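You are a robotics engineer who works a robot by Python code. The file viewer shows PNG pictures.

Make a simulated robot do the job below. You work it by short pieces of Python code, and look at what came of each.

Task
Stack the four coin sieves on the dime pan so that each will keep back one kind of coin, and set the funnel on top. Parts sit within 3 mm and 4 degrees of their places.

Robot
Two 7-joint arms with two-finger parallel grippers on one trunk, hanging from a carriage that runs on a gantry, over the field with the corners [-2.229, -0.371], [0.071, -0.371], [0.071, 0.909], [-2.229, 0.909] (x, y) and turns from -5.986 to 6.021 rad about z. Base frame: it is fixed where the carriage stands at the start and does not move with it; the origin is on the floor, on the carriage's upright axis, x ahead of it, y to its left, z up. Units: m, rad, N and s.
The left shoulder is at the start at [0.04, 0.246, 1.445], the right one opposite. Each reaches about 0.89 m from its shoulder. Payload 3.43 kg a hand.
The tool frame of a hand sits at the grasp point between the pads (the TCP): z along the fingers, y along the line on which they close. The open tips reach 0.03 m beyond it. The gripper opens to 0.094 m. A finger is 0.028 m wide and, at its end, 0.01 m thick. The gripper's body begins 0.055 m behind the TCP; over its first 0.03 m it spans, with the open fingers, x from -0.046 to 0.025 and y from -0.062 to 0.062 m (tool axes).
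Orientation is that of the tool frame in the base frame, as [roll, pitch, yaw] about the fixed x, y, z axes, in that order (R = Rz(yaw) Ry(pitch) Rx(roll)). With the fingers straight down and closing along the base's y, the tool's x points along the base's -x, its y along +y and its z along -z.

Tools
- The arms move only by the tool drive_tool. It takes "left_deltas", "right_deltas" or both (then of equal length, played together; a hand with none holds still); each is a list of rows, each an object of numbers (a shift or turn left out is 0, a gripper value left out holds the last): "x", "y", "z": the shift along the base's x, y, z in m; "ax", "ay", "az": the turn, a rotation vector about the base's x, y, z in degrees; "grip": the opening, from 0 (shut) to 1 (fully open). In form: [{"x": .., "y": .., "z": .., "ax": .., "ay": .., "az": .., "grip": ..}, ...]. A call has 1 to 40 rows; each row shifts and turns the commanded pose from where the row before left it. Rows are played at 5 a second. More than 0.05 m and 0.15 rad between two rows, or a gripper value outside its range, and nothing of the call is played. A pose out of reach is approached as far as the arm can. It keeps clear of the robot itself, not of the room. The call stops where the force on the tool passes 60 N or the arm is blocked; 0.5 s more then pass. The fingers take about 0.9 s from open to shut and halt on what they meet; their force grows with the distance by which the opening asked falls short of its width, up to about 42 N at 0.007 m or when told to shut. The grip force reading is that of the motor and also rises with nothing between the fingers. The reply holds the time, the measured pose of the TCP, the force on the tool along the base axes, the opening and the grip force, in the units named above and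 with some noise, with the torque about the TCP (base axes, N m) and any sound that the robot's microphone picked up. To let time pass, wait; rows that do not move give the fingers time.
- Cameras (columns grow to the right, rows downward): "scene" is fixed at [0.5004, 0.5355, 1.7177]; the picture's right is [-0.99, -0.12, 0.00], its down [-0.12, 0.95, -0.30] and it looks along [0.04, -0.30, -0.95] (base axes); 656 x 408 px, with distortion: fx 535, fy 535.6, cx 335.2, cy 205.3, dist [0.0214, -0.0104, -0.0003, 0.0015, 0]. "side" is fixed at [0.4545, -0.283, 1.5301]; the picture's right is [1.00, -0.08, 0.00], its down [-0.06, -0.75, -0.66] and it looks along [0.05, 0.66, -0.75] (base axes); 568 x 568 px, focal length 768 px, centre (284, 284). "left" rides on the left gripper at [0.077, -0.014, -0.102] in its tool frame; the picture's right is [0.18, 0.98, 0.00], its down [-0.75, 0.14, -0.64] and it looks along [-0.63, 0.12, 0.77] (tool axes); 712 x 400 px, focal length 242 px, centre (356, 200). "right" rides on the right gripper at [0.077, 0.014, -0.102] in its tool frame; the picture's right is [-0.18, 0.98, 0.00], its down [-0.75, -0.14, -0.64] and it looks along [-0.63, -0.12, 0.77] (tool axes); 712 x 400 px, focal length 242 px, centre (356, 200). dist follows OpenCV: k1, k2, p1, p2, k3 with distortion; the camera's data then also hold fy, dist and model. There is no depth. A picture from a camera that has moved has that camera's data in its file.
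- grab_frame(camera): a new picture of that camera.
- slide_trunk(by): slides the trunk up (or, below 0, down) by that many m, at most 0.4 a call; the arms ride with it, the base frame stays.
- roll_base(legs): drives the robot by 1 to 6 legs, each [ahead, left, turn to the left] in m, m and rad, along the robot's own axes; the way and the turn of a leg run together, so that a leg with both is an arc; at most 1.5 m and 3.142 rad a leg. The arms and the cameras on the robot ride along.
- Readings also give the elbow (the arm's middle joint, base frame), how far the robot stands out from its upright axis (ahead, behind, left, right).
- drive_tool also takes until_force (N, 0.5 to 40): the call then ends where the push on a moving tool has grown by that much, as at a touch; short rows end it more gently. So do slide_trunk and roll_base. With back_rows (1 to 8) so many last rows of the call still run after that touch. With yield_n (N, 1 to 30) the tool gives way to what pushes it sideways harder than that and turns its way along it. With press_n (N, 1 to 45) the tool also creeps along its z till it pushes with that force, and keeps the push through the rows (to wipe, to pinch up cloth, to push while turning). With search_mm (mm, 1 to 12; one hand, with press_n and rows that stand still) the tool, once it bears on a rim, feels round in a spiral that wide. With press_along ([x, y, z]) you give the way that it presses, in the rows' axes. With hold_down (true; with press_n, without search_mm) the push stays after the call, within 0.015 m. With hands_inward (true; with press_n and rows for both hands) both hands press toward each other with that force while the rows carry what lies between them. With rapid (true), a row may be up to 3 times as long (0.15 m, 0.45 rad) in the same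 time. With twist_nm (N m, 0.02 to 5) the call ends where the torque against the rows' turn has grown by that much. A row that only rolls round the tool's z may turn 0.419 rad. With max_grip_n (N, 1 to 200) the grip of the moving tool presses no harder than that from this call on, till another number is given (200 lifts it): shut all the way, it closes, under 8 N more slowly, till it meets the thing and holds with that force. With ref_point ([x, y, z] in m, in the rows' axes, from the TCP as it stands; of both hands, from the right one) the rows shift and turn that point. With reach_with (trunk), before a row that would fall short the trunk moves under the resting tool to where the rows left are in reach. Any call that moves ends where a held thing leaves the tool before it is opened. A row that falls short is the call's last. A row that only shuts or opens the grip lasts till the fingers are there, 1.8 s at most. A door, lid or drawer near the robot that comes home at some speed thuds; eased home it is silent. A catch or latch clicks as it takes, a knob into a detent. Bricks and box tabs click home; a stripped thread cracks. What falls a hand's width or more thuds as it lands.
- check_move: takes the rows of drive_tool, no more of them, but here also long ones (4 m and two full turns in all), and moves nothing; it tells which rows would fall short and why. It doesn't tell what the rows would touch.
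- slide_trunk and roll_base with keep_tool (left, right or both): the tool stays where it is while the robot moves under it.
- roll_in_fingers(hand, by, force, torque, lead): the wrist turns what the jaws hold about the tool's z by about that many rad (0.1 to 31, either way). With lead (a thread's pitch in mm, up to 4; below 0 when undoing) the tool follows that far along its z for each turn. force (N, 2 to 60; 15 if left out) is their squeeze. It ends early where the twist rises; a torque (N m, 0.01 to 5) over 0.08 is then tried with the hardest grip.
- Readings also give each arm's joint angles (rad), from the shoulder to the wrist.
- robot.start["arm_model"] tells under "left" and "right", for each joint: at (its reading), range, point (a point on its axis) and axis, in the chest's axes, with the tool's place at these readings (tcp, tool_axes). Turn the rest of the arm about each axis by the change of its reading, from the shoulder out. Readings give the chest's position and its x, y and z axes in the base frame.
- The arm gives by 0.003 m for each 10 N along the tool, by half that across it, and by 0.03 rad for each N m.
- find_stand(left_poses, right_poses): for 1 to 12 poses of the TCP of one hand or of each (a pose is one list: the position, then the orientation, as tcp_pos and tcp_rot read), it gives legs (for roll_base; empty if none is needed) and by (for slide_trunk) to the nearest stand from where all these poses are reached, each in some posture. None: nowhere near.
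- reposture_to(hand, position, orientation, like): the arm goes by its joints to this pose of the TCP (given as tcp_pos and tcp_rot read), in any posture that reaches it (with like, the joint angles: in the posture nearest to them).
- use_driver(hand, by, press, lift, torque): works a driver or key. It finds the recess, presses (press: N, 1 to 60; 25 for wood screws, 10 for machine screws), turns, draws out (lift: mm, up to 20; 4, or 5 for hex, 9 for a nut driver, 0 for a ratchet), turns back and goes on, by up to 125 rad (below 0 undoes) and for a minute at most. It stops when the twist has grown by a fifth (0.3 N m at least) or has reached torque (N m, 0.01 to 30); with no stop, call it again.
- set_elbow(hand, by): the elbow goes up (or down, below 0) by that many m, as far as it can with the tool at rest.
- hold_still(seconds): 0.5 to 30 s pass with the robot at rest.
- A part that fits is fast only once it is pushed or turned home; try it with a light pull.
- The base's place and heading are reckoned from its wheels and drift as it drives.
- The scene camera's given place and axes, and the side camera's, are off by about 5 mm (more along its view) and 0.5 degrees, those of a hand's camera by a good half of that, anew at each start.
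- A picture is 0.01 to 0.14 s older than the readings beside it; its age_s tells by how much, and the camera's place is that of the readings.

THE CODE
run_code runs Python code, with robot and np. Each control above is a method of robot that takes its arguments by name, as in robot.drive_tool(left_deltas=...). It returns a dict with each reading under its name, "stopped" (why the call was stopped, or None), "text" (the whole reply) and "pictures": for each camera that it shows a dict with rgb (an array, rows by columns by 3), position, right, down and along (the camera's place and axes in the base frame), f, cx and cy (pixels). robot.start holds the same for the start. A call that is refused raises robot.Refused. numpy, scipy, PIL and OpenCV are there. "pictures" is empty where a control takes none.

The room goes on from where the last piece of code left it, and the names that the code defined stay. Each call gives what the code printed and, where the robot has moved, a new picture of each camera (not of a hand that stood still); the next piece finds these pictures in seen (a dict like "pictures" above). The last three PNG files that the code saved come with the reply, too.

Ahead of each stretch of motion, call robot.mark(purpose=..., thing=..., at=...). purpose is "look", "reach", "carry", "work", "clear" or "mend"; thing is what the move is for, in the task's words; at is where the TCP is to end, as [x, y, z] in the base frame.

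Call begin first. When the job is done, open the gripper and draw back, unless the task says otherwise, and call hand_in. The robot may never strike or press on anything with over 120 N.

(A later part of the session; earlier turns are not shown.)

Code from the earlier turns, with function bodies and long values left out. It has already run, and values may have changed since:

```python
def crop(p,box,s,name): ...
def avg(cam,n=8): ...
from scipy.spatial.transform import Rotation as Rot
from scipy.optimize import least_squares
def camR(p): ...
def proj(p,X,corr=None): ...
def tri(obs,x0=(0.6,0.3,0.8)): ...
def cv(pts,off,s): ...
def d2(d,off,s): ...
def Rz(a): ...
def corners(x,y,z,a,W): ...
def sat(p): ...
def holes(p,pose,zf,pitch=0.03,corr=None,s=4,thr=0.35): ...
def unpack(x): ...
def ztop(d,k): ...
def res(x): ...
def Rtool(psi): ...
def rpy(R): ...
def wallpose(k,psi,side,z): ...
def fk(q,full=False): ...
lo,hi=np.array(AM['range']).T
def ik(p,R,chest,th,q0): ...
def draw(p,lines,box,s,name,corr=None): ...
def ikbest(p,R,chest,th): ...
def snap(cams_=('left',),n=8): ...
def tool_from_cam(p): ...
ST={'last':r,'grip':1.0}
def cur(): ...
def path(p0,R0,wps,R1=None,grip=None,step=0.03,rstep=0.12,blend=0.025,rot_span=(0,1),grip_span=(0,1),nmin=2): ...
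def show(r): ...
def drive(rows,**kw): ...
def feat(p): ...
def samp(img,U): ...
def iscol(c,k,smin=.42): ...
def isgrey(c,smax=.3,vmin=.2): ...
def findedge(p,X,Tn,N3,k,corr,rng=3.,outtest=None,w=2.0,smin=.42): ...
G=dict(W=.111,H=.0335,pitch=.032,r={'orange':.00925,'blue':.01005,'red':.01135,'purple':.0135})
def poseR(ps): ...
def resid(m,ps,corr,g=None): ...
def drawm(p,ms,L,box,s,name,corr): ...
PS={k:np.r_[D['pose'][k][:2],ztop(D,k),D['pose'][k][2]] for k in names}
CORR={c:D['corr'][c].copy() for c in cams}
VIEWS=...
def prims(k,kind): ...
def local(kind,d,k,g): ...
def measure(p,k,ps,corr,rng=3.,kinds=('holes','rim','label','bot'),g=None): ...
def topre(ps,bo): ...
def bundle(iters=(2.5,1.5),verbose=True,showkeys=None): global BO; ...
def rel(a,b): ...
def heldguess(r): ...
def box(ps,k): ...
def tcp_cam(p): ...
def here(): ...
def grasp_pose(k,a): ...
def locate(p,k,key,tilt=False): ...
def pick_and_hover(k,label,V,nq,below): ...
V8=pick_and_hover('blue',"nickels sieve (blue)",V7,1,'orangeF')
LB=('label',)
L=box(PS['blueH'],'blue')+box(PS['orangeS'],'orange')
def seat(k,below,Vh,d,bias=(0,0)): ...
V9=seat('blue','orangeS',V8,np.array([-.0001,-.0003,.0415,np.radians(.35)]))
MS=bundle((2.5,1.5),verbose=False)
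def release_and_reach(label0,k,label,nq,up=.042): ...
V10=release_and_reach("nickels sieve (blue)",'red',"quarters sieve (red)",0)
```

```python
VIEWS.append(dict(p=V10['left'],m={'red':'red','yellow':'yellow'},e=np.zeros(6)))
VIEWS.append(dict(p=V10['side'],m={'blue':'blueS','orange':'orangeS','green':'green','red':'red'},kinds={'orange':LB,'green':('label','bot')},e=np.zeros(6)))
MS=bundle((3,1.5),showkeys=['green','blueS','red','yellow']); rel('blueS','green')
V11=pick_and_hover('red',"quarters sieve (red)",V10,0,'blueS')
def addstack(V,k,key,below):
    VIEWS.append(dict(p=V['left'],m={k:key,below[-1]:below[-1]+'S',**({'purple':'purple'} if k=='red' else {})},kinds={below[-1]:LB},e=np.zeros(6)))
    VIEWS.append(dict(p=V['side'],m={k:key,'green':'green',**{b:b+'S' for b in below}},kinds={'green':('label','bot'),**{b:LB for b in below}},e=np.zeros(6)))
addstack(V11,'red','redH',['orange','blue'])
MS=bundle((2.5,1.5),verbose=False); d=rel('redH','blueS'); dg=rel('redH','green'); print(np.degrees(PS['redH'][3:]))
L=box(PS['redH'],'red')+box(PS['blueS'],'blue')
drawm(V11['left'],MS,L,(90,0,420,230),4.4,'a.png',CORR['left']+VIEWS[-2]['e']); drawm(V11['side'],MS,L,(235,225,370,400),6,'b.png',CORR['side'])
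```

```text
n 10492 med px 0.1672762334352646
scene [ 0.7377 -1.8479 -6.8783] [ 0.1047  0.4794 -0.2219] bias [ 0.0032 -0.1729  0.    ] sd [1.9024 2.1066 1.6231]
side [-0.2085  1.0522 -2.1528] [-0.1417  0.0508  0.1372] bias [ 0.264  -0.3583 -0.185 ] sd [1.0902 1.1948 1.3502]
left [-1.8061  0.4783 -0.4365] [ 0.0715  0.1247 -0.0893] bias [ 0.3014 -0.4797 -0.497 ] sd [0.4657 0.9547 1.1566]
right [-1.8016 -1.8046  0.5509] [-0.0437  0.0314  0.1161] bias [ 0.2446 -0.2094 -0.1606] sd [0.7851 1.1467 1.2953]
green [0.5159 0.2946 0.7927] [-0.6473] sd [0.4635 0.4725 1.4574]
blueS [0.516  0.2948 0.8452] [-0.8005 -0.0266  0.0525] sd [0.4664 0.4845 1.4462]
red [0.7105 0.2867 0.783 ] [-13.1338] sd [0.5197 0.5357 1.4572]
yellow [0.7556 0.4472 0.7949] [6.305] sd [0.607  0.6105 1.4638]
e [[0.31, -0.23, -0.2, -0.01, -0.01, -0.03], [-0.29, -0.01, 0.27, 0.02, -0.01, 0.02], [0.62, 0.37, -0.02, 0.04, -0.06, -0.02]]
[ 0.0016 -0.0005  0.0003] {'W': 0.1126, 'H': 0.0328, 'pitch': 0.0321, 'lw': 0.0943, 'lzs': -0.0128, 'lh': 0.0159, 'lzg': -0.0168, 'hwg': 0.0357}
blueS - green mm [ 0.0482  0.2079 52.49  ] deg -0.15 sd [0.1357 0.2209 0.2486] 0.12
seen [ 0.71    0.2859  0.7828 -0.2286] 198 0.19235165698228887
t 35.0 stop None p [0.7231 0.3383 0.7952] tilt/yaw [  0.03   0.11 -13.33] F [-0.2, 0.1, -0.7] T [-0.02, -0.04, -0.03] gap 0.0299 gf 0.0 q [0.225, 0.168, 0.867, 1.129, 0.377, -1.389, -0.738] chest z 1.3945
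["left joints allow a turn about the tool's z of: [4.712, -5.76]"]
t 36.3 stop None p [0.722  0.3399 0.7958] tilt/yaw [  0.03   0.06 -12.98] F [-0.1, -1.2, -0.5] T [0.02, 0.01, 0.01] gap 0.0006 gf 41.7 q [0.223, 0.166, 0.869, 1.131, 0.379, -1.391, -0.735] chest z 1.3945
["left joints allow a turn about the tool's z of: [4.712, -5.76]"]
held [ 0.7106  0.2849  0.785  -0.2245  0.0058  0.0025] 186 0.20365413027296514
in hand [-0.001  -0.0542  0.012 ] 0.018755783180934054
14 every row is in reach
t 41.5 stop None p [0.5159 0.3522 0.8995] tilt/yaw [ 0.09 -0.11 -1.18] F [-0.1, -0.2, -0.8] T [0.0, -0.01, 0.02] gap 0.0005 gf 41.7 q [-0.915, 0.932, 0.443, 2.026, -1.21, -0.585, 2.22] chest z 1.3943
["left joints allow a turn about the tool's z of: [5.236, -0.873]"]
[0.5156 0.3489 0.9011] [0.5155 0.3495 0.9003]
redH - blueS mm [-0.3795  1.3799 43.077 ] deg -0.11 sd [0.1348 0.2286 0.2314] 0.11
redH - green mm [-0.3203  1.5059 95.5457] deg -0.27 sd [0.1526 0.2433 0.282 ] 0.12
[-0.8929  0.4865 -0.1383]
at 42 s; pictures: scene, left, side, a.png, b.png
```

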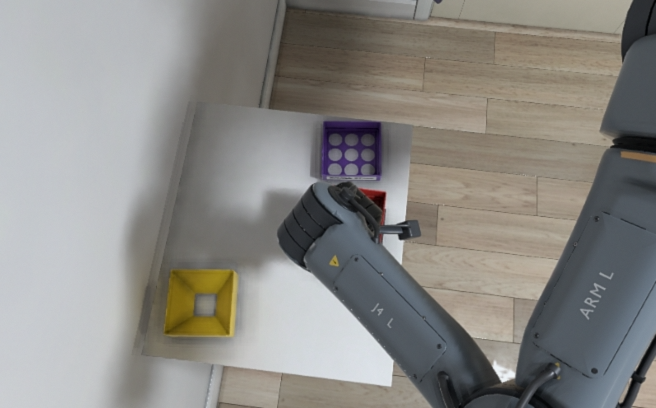

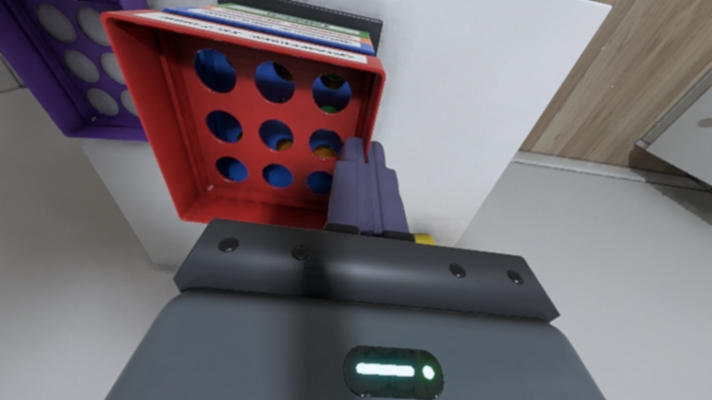

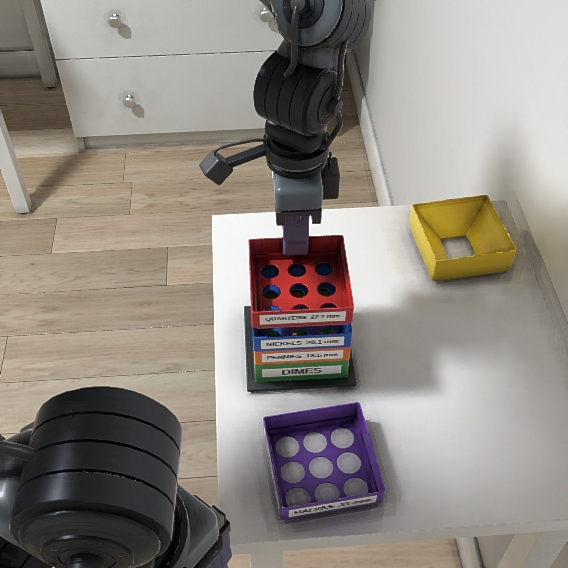

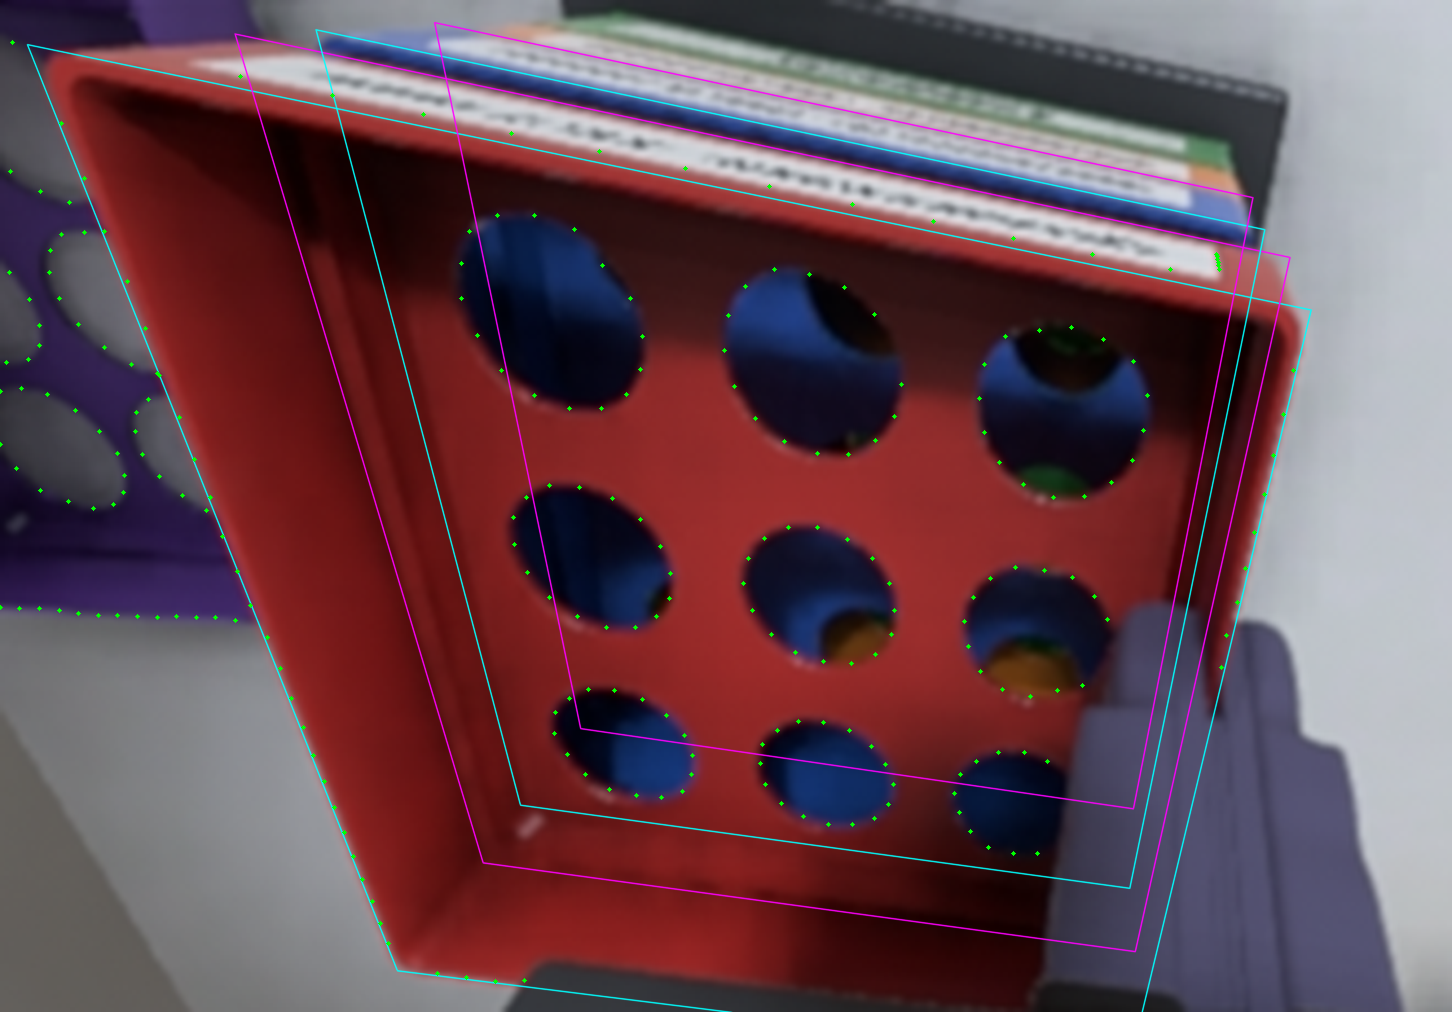

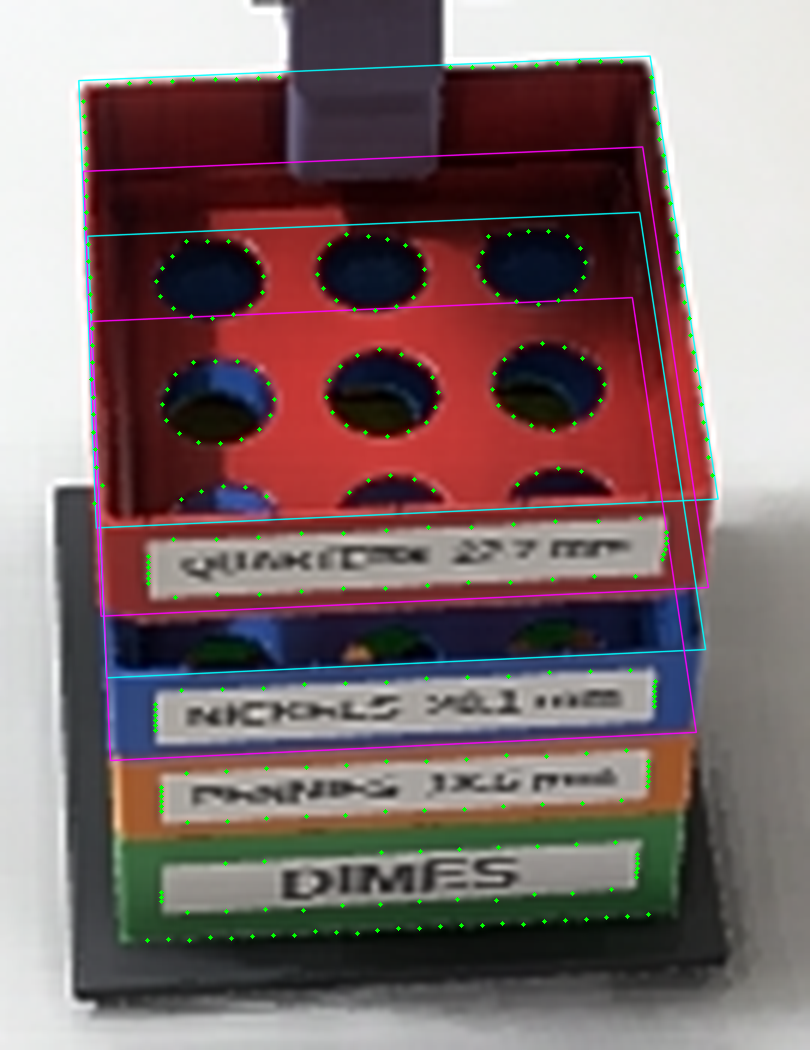

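```python
V12=seat('red','blueS',V11,np.array([-.00035,.00145,.0428,np.radians(-.2)]))
addstack(V12,'red','redS',['orange','blue'])
MS=bundle((2.5,1.5),verbose=False); rel('redS','blueS'); rel('redS','green'); print(np.degrees(PS['redS'][3:]))
crop(V12['side'],(220,220,400,410),6,'b.png')
```

```text
t 43.8 stop stopped in row 9 (left hand): the force on the tool changed by as much as was asked; the commanded pose now lies on the row's line, as far along as the tool got p [0.516 0.35  0.884] tilt/yaw [-0.15 -0.11 -0.49] F [-0.2, -0.1, 0.0] T [-0.01, 0.06, -0.02] gap 0.0005 gf 41.6 q [-0.874, 0.922, 0.384, 1.983, -1.169, -0.599, 2.187] chest z 1.3943
["left joints allow a turn about the tool's z of: [5.411, -0.873]", "stopped in row 9 (left hand): the force on the tool changed by as much as was asked; the commanded pose now lies on the row's line, as far along as the tool got"]
[ 0.001  -0.0005 -0.0166]
redS - blueS mm [ 0.567   0.0554 26.5423] deg 0.36 sd [0.1394 0.2208 0.226 ] 0.11
redS - green mm [ 0.6692  0.1822 78.9936] deg 0.24 sd [0.1534 0.237  0.2736] 0.12
[-0.3909  0.2592 -0.0523]
at 44 s; pictures: scene, left, side, b.png
```

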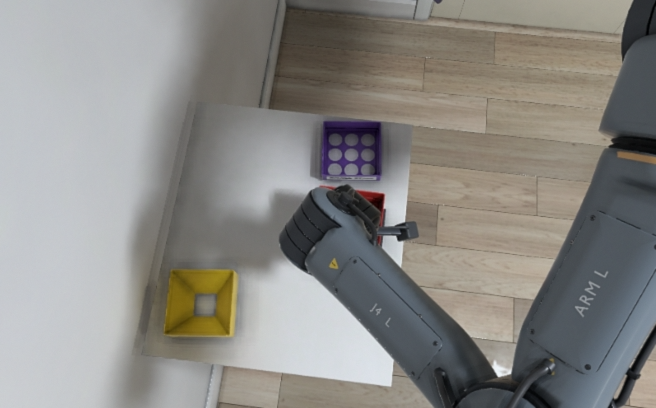

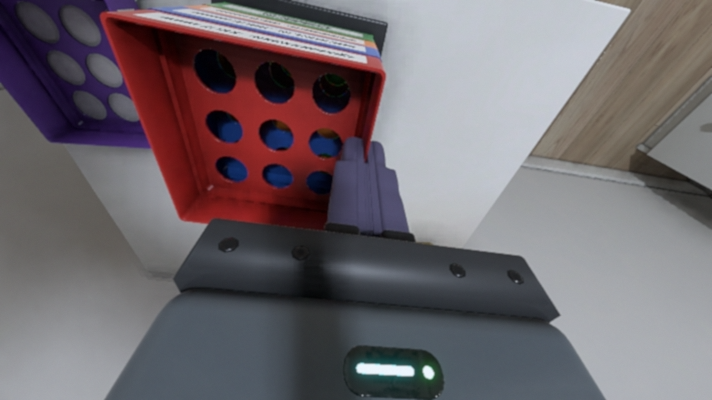

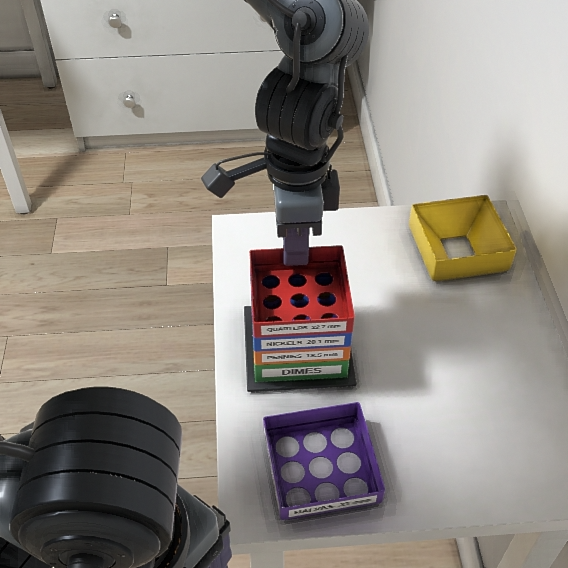

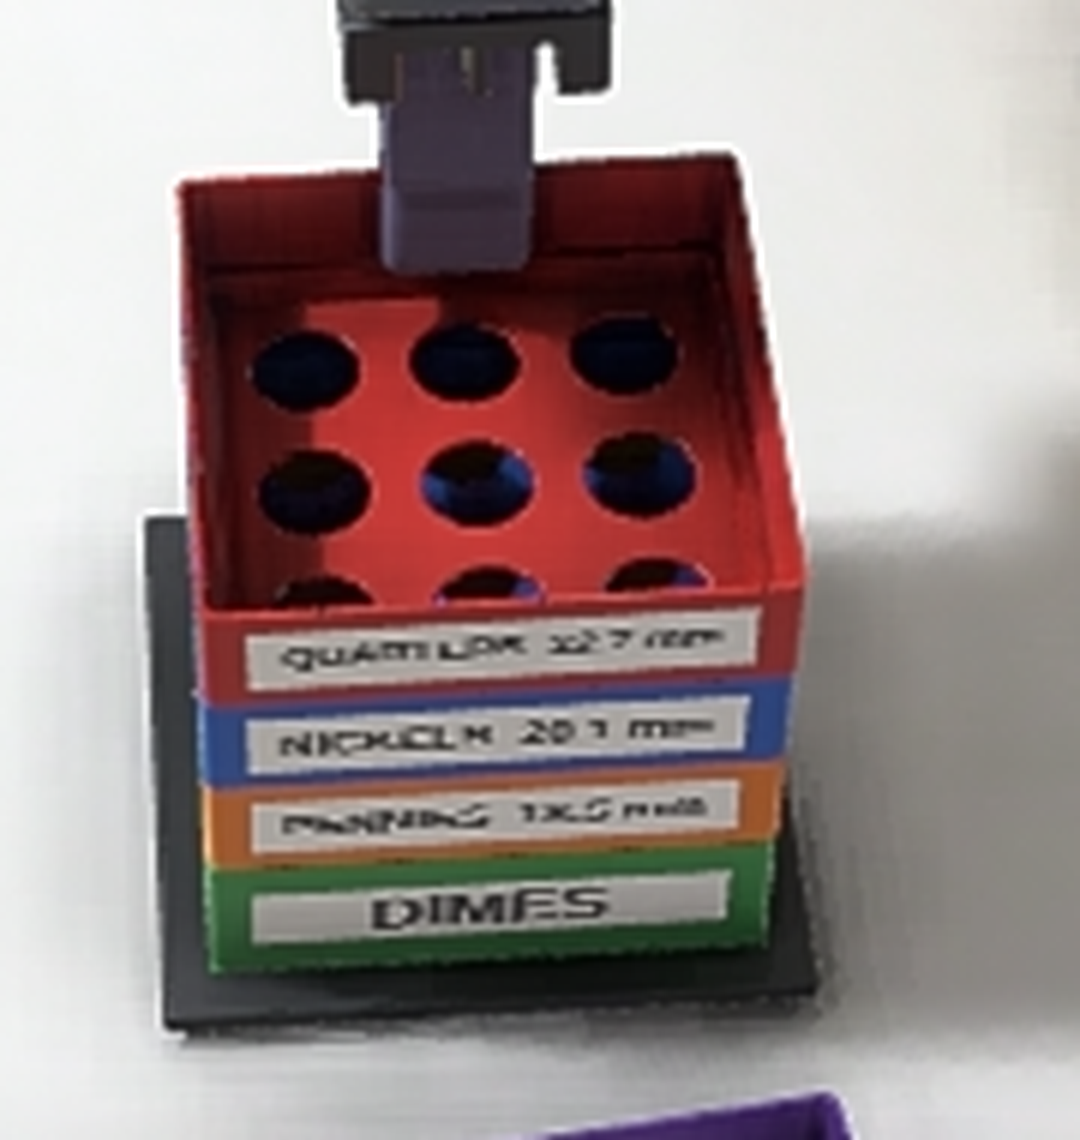

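```python
SIDE={'purple':-1}
def grasp_pose(k,a,ps=None):
    ps=PS[k] if ps is None else ps
    return np.r_[ps[:2],ps[2]+.013]+Rz(a)@[0,.0545 if SIDE.get(k,1)>0 else -.056,0]
V13=release_and_reach("quarters sieve (red)",'purple',"halves sieve (purple)",0,up=.046)
if V13: draw(V13['left'],box(PS['purple'],'purple'),(280,0,712,260),3.4,'a.png',CORR['left'])
```

```text
16 left hand would fall short: row 10, 11 (row 10: joint 5, 7 at its end (1 is at the shoulder); short by 0.019 m and 0.017 rad; another posture of the arm reaches the last pose; with reach_with the robot looks for a place from which the rows are in reach)
at 44 s; pictures: scene, side
```

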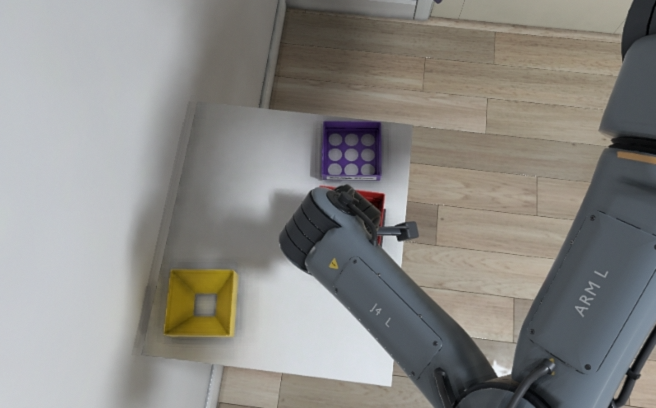

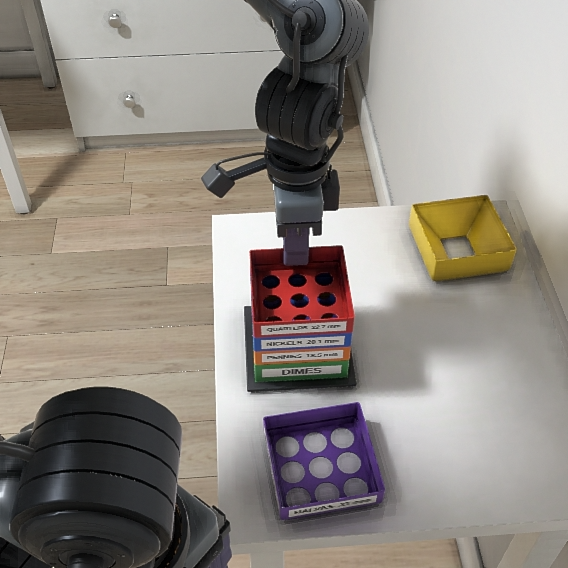

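```python
a=PS['purple'][3]; gp=grasp_pose('purple',a); p,R=here(); pre=gp+[0,0,.032]; up=.046
opts={}
opts['slow']=path(p,R,[p+[0,0,up],np.r_[gp[:2],p[2]+up-.005],pre],Rtool(a),step=.022,blend=.035,rot_span=(.2,.9))
opts['late turn']=path(p,R,[p+[0,0,up],np.r_[gp[:2],p[2]+up-.005],pre],Rtool(a),step=.03,blend=.035,rot_span=(.75,1))
opts['diag']=path(p,R,[p+[0,0,up],[.53,.15,p[2]+up-.005],pre+[0,0,.02],pre],Rtool(a),step=.03,blend=.035,rot_span=(.75,1))
opts['bow']=path(p,R,[p+[0,0,up],[.58,.22,p[2]+up],np.r_[gp[:2],p[2]+.02],pre],Rtool(a),step=.03,blend=.06,rot_span=(.7,1))
for k,rows in opts.items():
    c=robot.check_move(left_deltas=rows); print(k,len(rows),c['text'])
print({k:v for k,v in c.items() if k not in('pictures','text')})
```

```text
slow 24 left hand would fall short: row 15, 16 (row 15: joint 5, 7 at its end (1 is at the shoulder); short by 0.02 m and 0.017 rad; another posture of the arm reaches the last pose; with reach_with the robot looks for a place from which the rows are in reach)
late turn 18 every row is in reach
diag 16 every row is in reach
bow 18 every row is in reach
{'stopped': None, 'every row is in reach': ''}
at 44 s; pictures: scene, side
```

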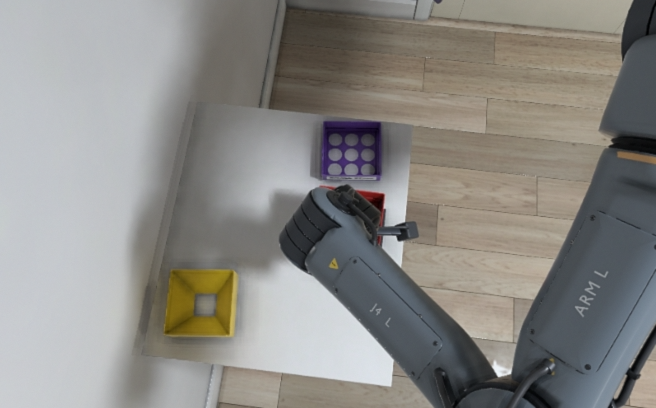

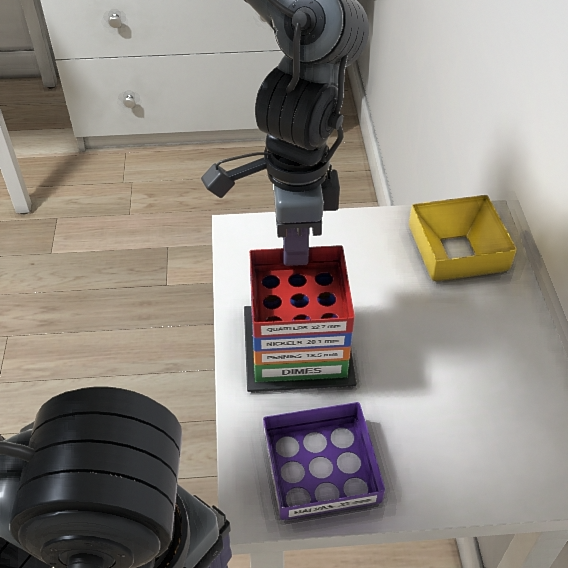

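```python
rows=opts['diag']
hovP=np.r_[PS['green'][:2],PS['redS'][2]+.044+.013]+[0,-.056,0]
more=[dict(z=-.032)]+path(gp,Rtool(a),[np.r_[gp[:2],hovP[2]+.018],hovP+[0,0,.018],hovP],Rtool(PS['green'][3]),step=.032,blend=.03,rot_span=(.1,.5))+[dict(z=-.018)]
c=robot.check_move(left_deltas=rows+more); print(len(rows+more),c['text'])
if 'every row' in c['text']:
    robot.mark(purpose="clear",thing="quarters sieve (red)",at=p.tolist())
    r=drive([dict(grip=.32)])
    robot.mark(purpose="reach",thing="halves sieve (purple)",at=gp.tolist())
    r=drive(rows); print(pre,here()[0])
    V13=snap(('left','side'),8); V13['r']=r
    draw(V13['left'],box(PS['purple'],'purple'),(280,0,712,260),3.4,'a.png',CORR['left'])
```

```text
32 left hand would fall short: row 23 (row 23: joint 5, 7 at its end (1 is at the shoulder); short by 0.027 m and 0.017 rad; another posture of the arm reaches the last pose; with reach_with the robot looks for a place from which the rows are in reach)
at 44 s; pictures: scene, side
```

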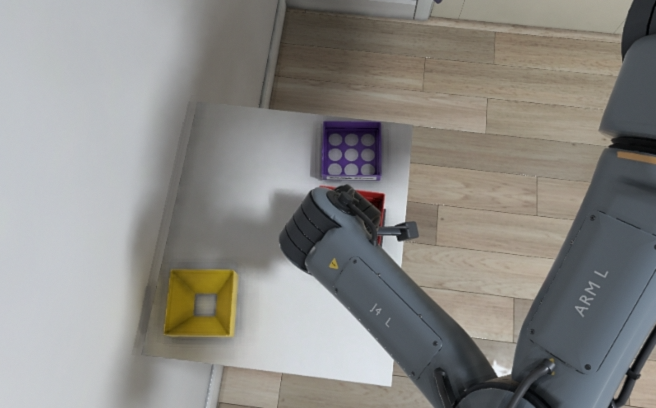

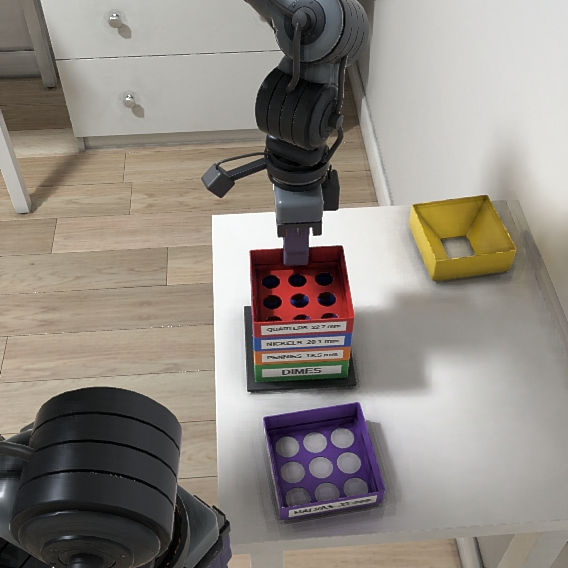

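```python
rr=ST['last']; chest=np.array(rr['chest position']); th=rr['robot x, y, heading'][2]; qc=np.array(rr['left_joint angles']); print(rr['left_elbow'])
def manifold(pw,Rw,q):
    pl=Rz(-th)@(pw-chest); Rl=Rz(-th)@Rw; out=[]
    for q2 in np.arange(1.5,-.41,-.15):
        def f(x):
            qq=np.r_[x[0],q2,x[1:]]; t,Q=fk(qq); return np.r_[(t-pl)*100,Rot.from_matrix(Q@Rl.T).as_rotvec()*20]
        s=least_squares(f,np.delete(q,1)); 
        if np.abs(s.fun).max()<.02:
            q=np.r_[s.x[0],q2,s.x[1:]]; el=Rz(th)@fk(q,True)[2][3]+chest; out.append((q,el))
    return out
for nm,pw,Rw in [('now',p,R),('purple',gp,Rtool(a)),('above',np.r_[gp[:2],.947],Rtool(0)),('hov',hovP,Rtool(0))]:
    print(nm)
    for q,el in manifold(pw,Rw,qc): print('   ',q.round(2),el.round(2),'' if np.all((q>lo)&(q<hi)) else 'X')
g=PS['green']; R1=Rtool(g[3]); zc=hovP[2]+.015
alt={'early turn':path(gp,Rtool(a),[np.r_[gp[:2],zc],np.r_[hovP[:2],zc],hovP],R1,step=.032,blend=.03,rot_span=(.03,.25)),
'slant':path(gp,Rtool(a),[gp+[0,0,.03],[gp[0],gp[1]+.025,zc-.02],[hovP[0]+.01,gp[1]+.07,zc],np.r_[hovP[:2],zc],hovP],R1,step=.032,blend=.03,rot_span=(.03,.25)),
'bow':path(gp,Rtool(a),[gp+[0,0,.03],[gp[0]+.04,gp[1]+.02,zc],np.r_[hovP[:2],zc],hovP],R1,step=.032,blend=.04,rot_span=(.03,.25))}
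for k,m in alt.items():
    c=robot.check_move(left_deltas=rows+[dict(z=-.032)]+m+[dict(z=-.018)]); print(k,len(m),c['text'])
```

```text
[0.3536, 0.5691, 1.2469]
now
    [-1.85  1.5   0.84  2.03 -0.61 -0.37  2.49] [0.49 0.53 1.37] X
    [-1.21  1.35  0.34  2.02 -0.76 -0.42  2.41] [0.45 0.55 1.34] X
    [-1.06  1.2   0.31  2.01 -0.91 -0.47  2.33] [0.41 0.57 1.31] 
    [-0.95  1.05  0.34  2.   -1.05 -0.54  2.25] [0.38 0.57 1.28] 
    [-0.86  0.9   0.39  1.98 -1.19 -0.61  2.18] [0.35 0.57 1.24] 
    [-0.77  0.75  0.46  1.96 -1.33 -0.69  2.11] [0.32 0.55 1.2 ] 
    [-0.68  0.6   0.54  1.94 -1.49 -0.79  2.05] [0.29 0.53 1.17] X
    [-0.57  0.45  0.65  1.91 -1.66 -0.9   2.  ] [0.27 0.49 1.13] X
    [-0.43  0.3   0.77  1.88 -1.87 -1.04  1.98] [0.26 0.44 1.1 ] X
    [-0.21  0.15  0.96  1.8  -2.29 -1.23  2.11] [0.28 0.36 1.07] X
    [ 0.12  0.    1.04  1.74 -3.57 -1.32  3.26] [0.32 0.26 1.06] X
    [ 0.3  -0.15  1.2   1.82 -4.13 -1.18  3.65] [0.33 0.18 1.07] X
purple
    [ 0.45  0.75 -1.    1.48 -1.12 -0.68  2.75] [0.5  0.34 1.16] 
    [ 0.21  0.6  -0.56  1.45 -1.23 -0.91  2.53] [0.45 0.35 1.12] 
    [ 0.1   0.45 -0.27  1.44 -1.26 -1.09  2.33] [0.4  0.34 1.09] 
    [ 0.02  0.3  -0.06  1.45 -1.22 -1.25  2.1 ] [0.36 0.32 1.07] 
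    [-0.05  0.15  0.11  1.5  -1.   -1.39  1.74] [0.31 0.3  1.06] 
    [-0.14  0.    0.11  1.6  -0.14 -1.47  0.88] [0.25 0.29 1.05] 
    [-0.02 -0.15  0.08  1.51  0.98 -1.39 -0.21] [0.25 0.22 1.06] 
    [ 0.09 -0.3   0.27  1.45  1.23 -1.24 -0.61] [0.24 0.17 1.07] 
above
    [ 0.67  0.9  -0.98  1.88 -1.56 -0.54  3.13] [0.55 0.35 1.22] X
    [ 0.44  0.75 -0.62  1.84 -1.79 -0.7   3.1 ] [0.51 0.34 1.17] X
    [ 0.34  0.6  -0.39  1.8  -1.99 -0.82  3.1 ] [0.47 0.32 1.13] X
    [ 0.3   0.45 -0.22  1.76 -2.21 -0.94  3.16] [0.44 0.3  1.11] X
    [ 0.3   0.3  -0.09  1.71 -2.47 -1.05  3.28] [0.42 0.26 1.09] X
    [ 0.32  0.15  0.02  1.66 -2.81 -1.14  3.52] [0.39 0.22 1.09] X
    [ 0.33  0.    0.11  1.65 -3.23 -1.16  3.86] [0.37 0.18 1.08] X
    [ 0.34 -0.15  0.2   1.68 -3.62 -1.11  4.17] [0.33 0.15 1.09] X
    [ 0.36 -0.3   0.33  1.73 -3.92 -1.01  4.36] [0.3  0.11 1.1 ] X
hov
    [-0.13  1.35 -0.48  2.14 -1.15 -0.5   2.81] [0.49 0.5  1.3 ] 
    [-0.32  1.2  -0.18  2.12 -1.31 -0.57  2.76] [0.47 0.51 1.26] 
    [-0.36  1.05 -0.03  2.1  -1.46 -0.63  2.72] [0.44 0.51 1.22] 
    [-0.36  0.9   0.09  2.09 -1.62 -0.7   2.69] [0.41 0.5  1.19] X
    [-0.33  0.75  0.18  2.07 -1.78 -0.78  2.68] [0.38 0.48 1.15] X
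    [-0.28  0.6   0.28  2.04 -1.97 -0.87  2.68] [0.36 0.45 1.12] X
    [-0.21  0.45  0.37  2.01 -2.19 -0.95  2.72] [0.34 0.41 1.09] X
    [-0.12  0.3   0.46  1.98 -2.46 -1.04  2.83] [0.33 0.37 1.07] X
    [-0.01  0.15  0.55  1.94 -2.84 -1.11  3.06] [0.32 0.31 1.06] X
    [ 0.1   0.    0.63  1.93 -3.28 -1.12  3.38] [0.32 0.25 1.06] X
    [ 0.19 -0.15  0.73  1.96 -3.67 -1.08  3.65] [0.31 0.19 1.07] X
    [ 0.32 -0.3   0.89  2.   -4.01 -0.98  3.81] [0.3  0.13 1.09] X
early turn 13 left hand would fall short: row 23 (row 23: joint 5, 7 at its end (1 is at the shoulder); short by 0.022 m and 0.0 rad; another posture of the arm reaches the last pose; with reach_with the robot looks for a place from which the rows are in reach)
slant 12 every row is in reach
bow 13 every row is in reach
at 44 s; pictures: scene, side
```

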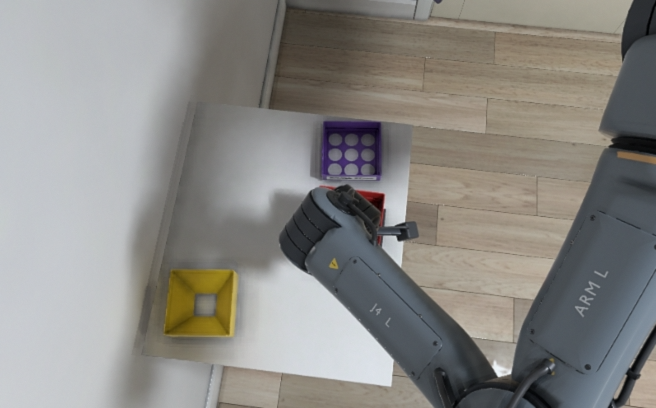

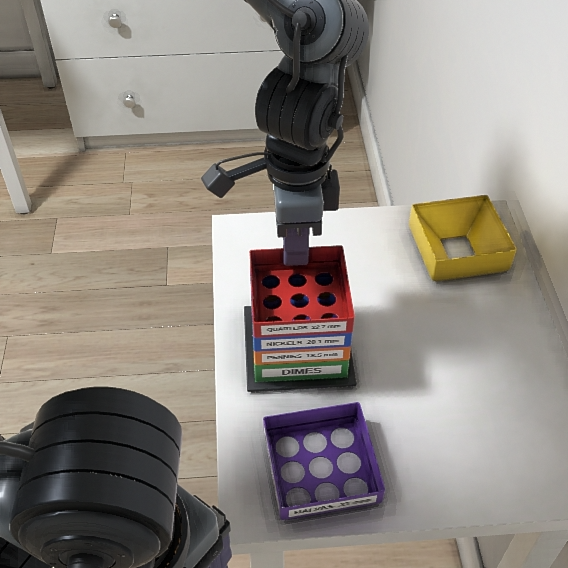

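```python
robot.mark(purpose="clear",thing="quarters sieve (red)",at=p.tolist())
r=drive([dict(grip=.32)])
robot.mark(purpose="reach",thing="halves sieve (purple)",at=gp.tolist())
r=drive(rows); print(pre,here()[0])
V13=snap(('left','side'),8); V13['r']=r
draw(V13['left'],box(PS['purple'],'purple'),(280,0,712,260),3.4,'a.png',CORR['left'])
```

```text
t 44.5 stop None p [0.5161 0.35   0.884 ] tilt/yaw [-0.15 -0.11 -0.49] F [0.0, 0.0, 0.2] T [-0.02, 0.01, 0.01] gap 0.0297 gf 0.0 q [-0.874, 0.922, 0.384, 1.981, -1.169, -0.599, 2.187] chest z 1.3943
["left joints allow a turn about the tool's z of: [5.411, -0.873]"]
t 48.2 stop None p [0.5333 0.0706 0.8261] tilt/yaw [0.15 0.11 5.65] F [-0.4, 0.6, 0.8] T [-0.03, 0.0, -0.01] gap 0.0297 gf 0.0 q [0.478, 0.787, -0.983, 1.566, -1.22, -0.672, 2.84] chest z 1.3948
["left joints allow a turn about the tool's z of: [6.283, -0.175]"]
[0.5331 0.0688 0.8278] [0.5337 0.0699 0.8276]
at 48 s; pictures: scene, left, side, a.png
```

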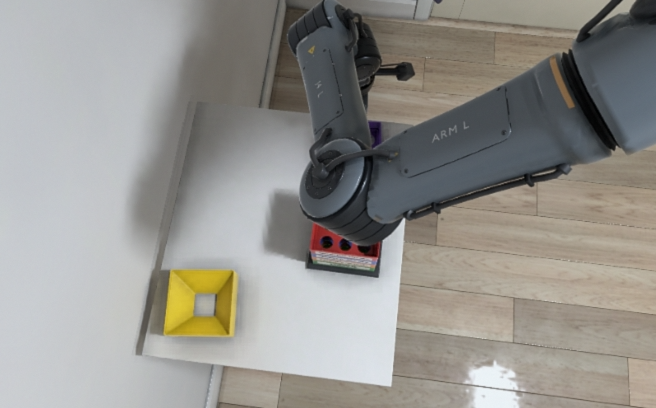

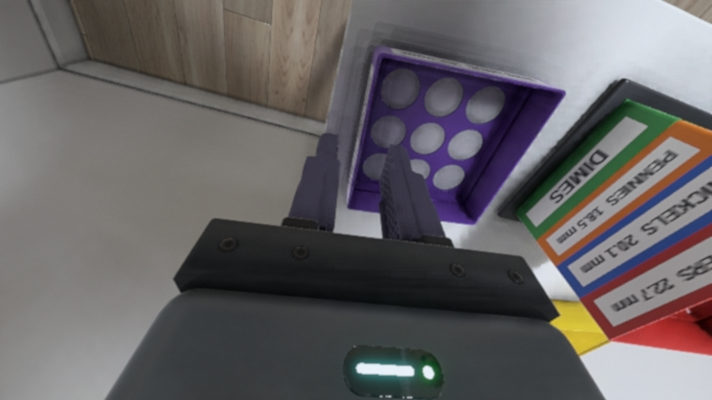

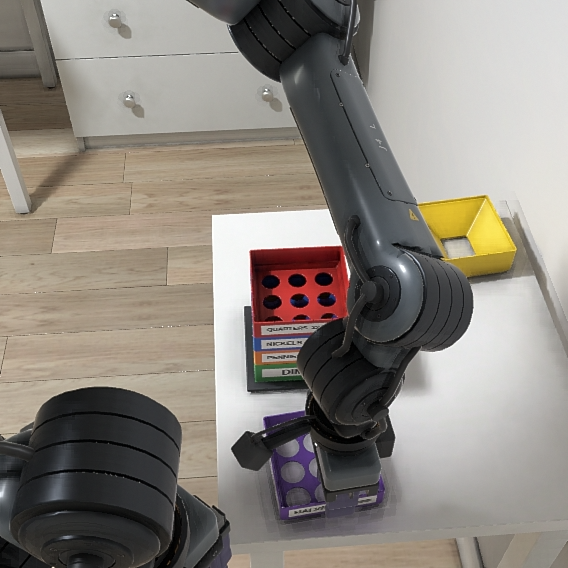

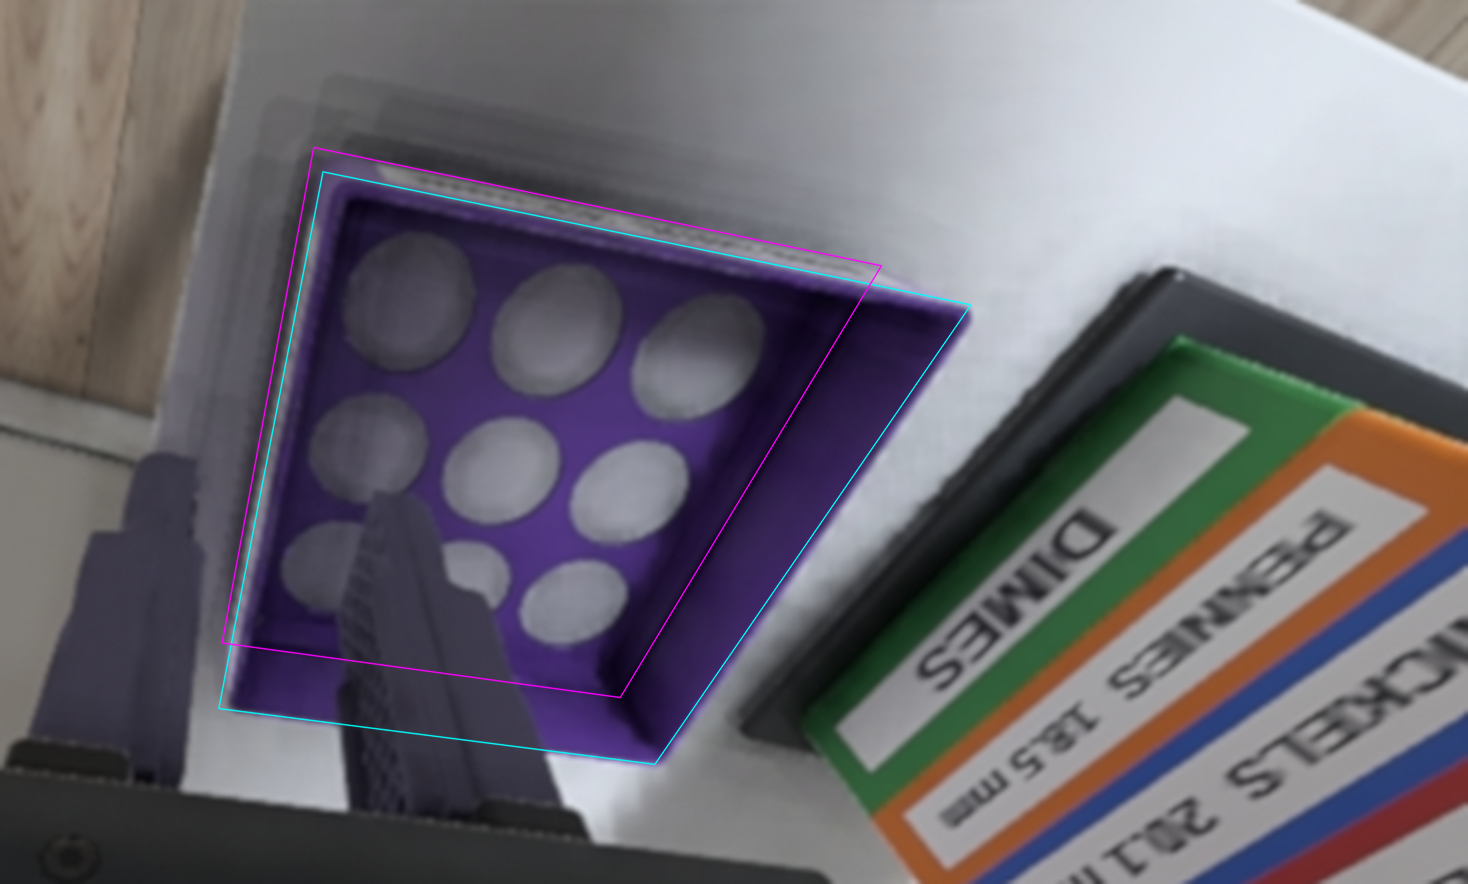

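```python
VIEWS.append(dict(p=V13['left'],m={'purple':'purple','green':'green','orange':'orangeS','blue':'blueS','red':'redS'},kinds={'green':('label','bot'),'orange':LB,'blue':LB,'red':LB},e=np.zeros(6)))
MS=bundle((3,1.5),showkeys=['green','orangeS','blueS','redS','purple']); rel('redS','green')
ps,n,med=locate(V13['left'],'purple','purple'); print('seen',ps,n,med); assert n>100 and med<.5
a=ps[3]; gp=grasp_pose('purple',a,ps); p,R=here()
robot.mark(purpose="reach",thing="halves sieve (purple)",at=gp.tolist())
r=drive(path(p,R,[gp],Rtool(a),step=.012,rot_span=(0,.6))); assert r['stopped'] is None
r=drive([dict(grip=0.)]); assert r['stopped'] is None and r['left_finger_force']>10
Vg=snap(('left',),4); p,R=tcp_cam(Vg['left'])
ph,n,med=locate(Vg['left'],'purple',np.r_[ps[:3],a],True); print('held',ph,n,med)
ih=R.T@(ph[:3]-p); da=ph[3]-Rot.from_matrix(R@Rtool(0).T).as_euler('xyz')[2]; print('in hand',ih,np.degrees(da))
g=PS['green']; R1=Rtool(g[3]-da); hov=np.r_[g[:2],PS['redS'][2]+.044]-R1@ih; zc=hov[2]+.015
def audit(rows,p,R,ih,stacktop):
    q=np.array(ST['last']['left_joint angles']); P=p.copy(); Q=R.copy(); ch=np.array(ST['last']['chest position'])
    for row in rows:
        P=P+[row['x'],row['y'],row['z']]; Q=Rot.from_rotvec(np.radians([row['ax'],row['ay'],row['az']])).as_matrix()@Q
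        pl=Rz(-th)@(P-ch); Rl=Rz(-th)@Q; best=None
        def f(x):
            t,Z=fk(x); m=np.minimum(x-lo,hi-x); return np.r_[(t-pl)*300,Rot.from_matrix(Z@Rl.T).as_rotvec()*60,np.maximum(0,.3-m)*.5,(x-q)*.02]
        q=least_squares(f,q).x; c=P+Q@ih; cs=corners(0,0,0,Rot.from_matrix(Q@Rtool(0).T).as_euler('xyz')[2],G['W'])+c
        print('  ',P.round(3),'margin',round(np.minimum(q-lo,hi-q).min(),2),'gap y',round(.238-cs[:,1].max(),3),'gap z',round(c[2]-.035-stacktop,3))
alt={'slant':path(p,R,[p+[0,0,.03],[p[0],p[1]+.025,zc-.02],[hov[0]+.01,p[1]+.07,zc],np.r_[hov[:2],zc],hov],R1,step=.028,blend=.03,rot_span=(.03,.25)),
'bow':path(p,R,[p+[0,0,.025],[p[0]+.035,p[1]+.022,zc-.012],[p[0]+.03,p[1]+.07,zc],np.r_[hov[:2],zc],hov],R1,step=.028,blend=.03,rot_span=(.03,.25))}
for k,m in alt.items():
    c=robot.check_move(left_deltas=m+[dict(z=-.018)]); print(k,len(m),c['text']); audit(m,p,R,ih,PS['redS'][2])
```

```text
n 12032 med px 0.17293775611391143
scene [ 0.6711 -2.0725 -6.3375] [ 0.1122  0.4659 -0.2122] bias [ 0.0103 -0.1795  0.    ] sd [1.8902 2.09   1.5605]
side [-0.3191  1.0292 -1.2825] [-0.1549  0.0511  0.1388] bias [ 0.2924 -0.4099 -0.1552] sd [0.9668 1.1516 1.2623]
left [-1.7586  0.4984 -0.7421] [ 0.0478  0.1247 -0.0714] bias [ 0.3638 -0.5108 -0.4616] sd [0.451  0.9366 1.1258]
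right [-1.4681 -1.9265  0.3709] [-0.0494  0.0214  0.1214] bias [ 0.2508 -0.2356 -0.1407] sd [0.7566 1.1244 1.2676]
green [0.5158 0.2946 0.7933] [-0.6415] sd [0.4561 0.4608 1.4152]
orangeS [0.5161 0.2947 0.8199] [-0.5503  0.3093  0.0625] sd [0.4546 0.4561 1.4081]
blueS [0.5158 0.2948 0.8457] [-0.772   0.0229  0.0115] sd [0.4571 0.4667 1.407 ]
redS [0.5164 0.2948 0.8721] [-0.4172  0.3717 -0.0156] sd [0.4619 0.4779 1.4079]
purple [0.5268 0.1247 0.7835] [6.057] sd [0.4645 0.4583 1.4109]
e [[0.58, 0.14, 0.1, -0.03, -0.1, -0.02], [0.2, -0.46, 0.07, -0.07, 0.01, -0.01], [-0.63, -0.35, 0.25, -0.05, 0.07, 0.1]]
[ 0.0012 -0.0003  0.0004] {'W': 0.1124, 'H': 0.0329, 'pitch': 0.0321, 'lw': 0.0942, 'lzs': -0.0129, 'lh': 0.016, 'lzg': -0.0168, 'hwg': 0.0358}
redS - green mm [ 0.6309  0.2198 78.7725] deg 0.22 sd [0.1424 0.2186 0.258 ] 0.12
seen [0.5267 0.1255 0.7844 0.1029] 164 0.2017725675067425
t 49.2 stop None p [0.5321 0.0701 0.7953] tilt/yaw [ 0.15 -0.23  6.05] F [0.0, 0.0, -0.2] T [0.03, 0.0, -0.02] gap 0.0297 gf 0.0 q [0.457, 0.749, -1.007, 1.478, -1.122, -0.684, 2.756] chest z 1.3948
["left joints allow a turn about the tool's z of: [6.283, -3.316]"]
t 50.9 stop None p [0.5323 0.0708 0.7964] tilt/yaw [-0.15 -0.23  6.11] F [-0.1, -0.4, 0.4] T [0.02, 0.0, -0.02] gap 0.0011 gf 42.2 q [0.452, 0.756, -1.005, 1.487, -1.112, -0.682, 2.752] chest z 1.3948
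["left joints allow a turn about the tool's z of: [6.283, -3.316]"]
held [0.5273 0.1251 0.7829 0.1162 0.0257 0.017 ] 165 0.3318366763586293
in hand [-0.0015  0.0559  0.0149] 0.4359607133697271
slant 14 every row is in reach
   [0.532 0.069 0.803] margin 0.29 gap y 0.051 gap z -0.119
   [0.532 0.069 0.816] margin 0.25 gap y 0.052 gap z -0.106
   [0.532 0.072 0.837] margin 0.2 gap y 0.051 gap z -0.085
   [0.532 0.078 0.862] margin 0.13 gap y 0.048 gap z -0.06
   [0.532 0.084 0.887] margin 0.04 gap y 0.04 gap z -0.035
   [0.531 0.092 0.912] margin -0.04 gap y 0.032 gap z -0.01
   [0.529 0.109 0.932] margin -0.08 gap y 0.016 gap z 0.01
   [0.525 0.133 0.942] margin -0.08 gap y -0.008 gap z 0.02
   [0.521 0.158 0.946] margin -0.05 gap y -0.033 gap z 0.024
   [0.519 0.184 0.946] margin 0.01 gap y -0.059 gap z 0.024
   [0.516 0.21  0.946] margin 0.08 gap y -0.085 gap z 0.024
   [0.514 0.231 0.944] margin 0.15 gap y -0.106 gap z 0.022
   [0.513 0.239 0.936] margin 0.2 gap y -0.114 gap z 0.014
   [0.513 0.239 0.931] margin 0.21 gap y -0.114 gap z 0.009
bow 15 every row is in reach
   [0.532 0.069 0.802] margin 0.29 gap y 0.051 gap z -0.12
   [0.532 0.069 0.814] margin 0.25 gap y 0.051 gap z -0.108
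   [0.536 0.072 0.834] margin 0.21 gap y 0.051 gap z -0.088
   [0.543 0.076 0.858] margin 0.15 gap y 0.049 gap z -0.064
   [0.551 0.081 0.883] margin 0.1 gap y 0.044 gap z -0.039
   [0.558 0.086 0.907] margin 0.04 gap y 0.039 gap z -0.015
   [0.564 0.097 0.929] margin 0.0 gap y 0.028 gap z 0.007
   [0.564 0.12  0.941] margin 0.0 gap y 0.005 gap z 0.019
   [0.558 0.145 0.945] margin 0.02 gap y -0.02 gap z 0.023
   [0.548 0.168 0.946] margin 0.04 gap y -0.044 gap z 0.024
   [0.536 0.192 0.946] margin 0.07 gap y -0.067 gap z 0.024
   [0.525 0.215 0.946] margin 0.11 gap y -0.09 gap z 0.024
   [0.516 0.233 0.944] margin 0.16 gap y -0.108 gap z 0.022
   [0.513 0.239 0.936] margin 0.2 gap y -0.114 gap z 0.014
   [0.513 0.239 0.931] margin 0.21 gap y -0.114 gap z 0.009
at 51 s; pictures: scene, left, side
```

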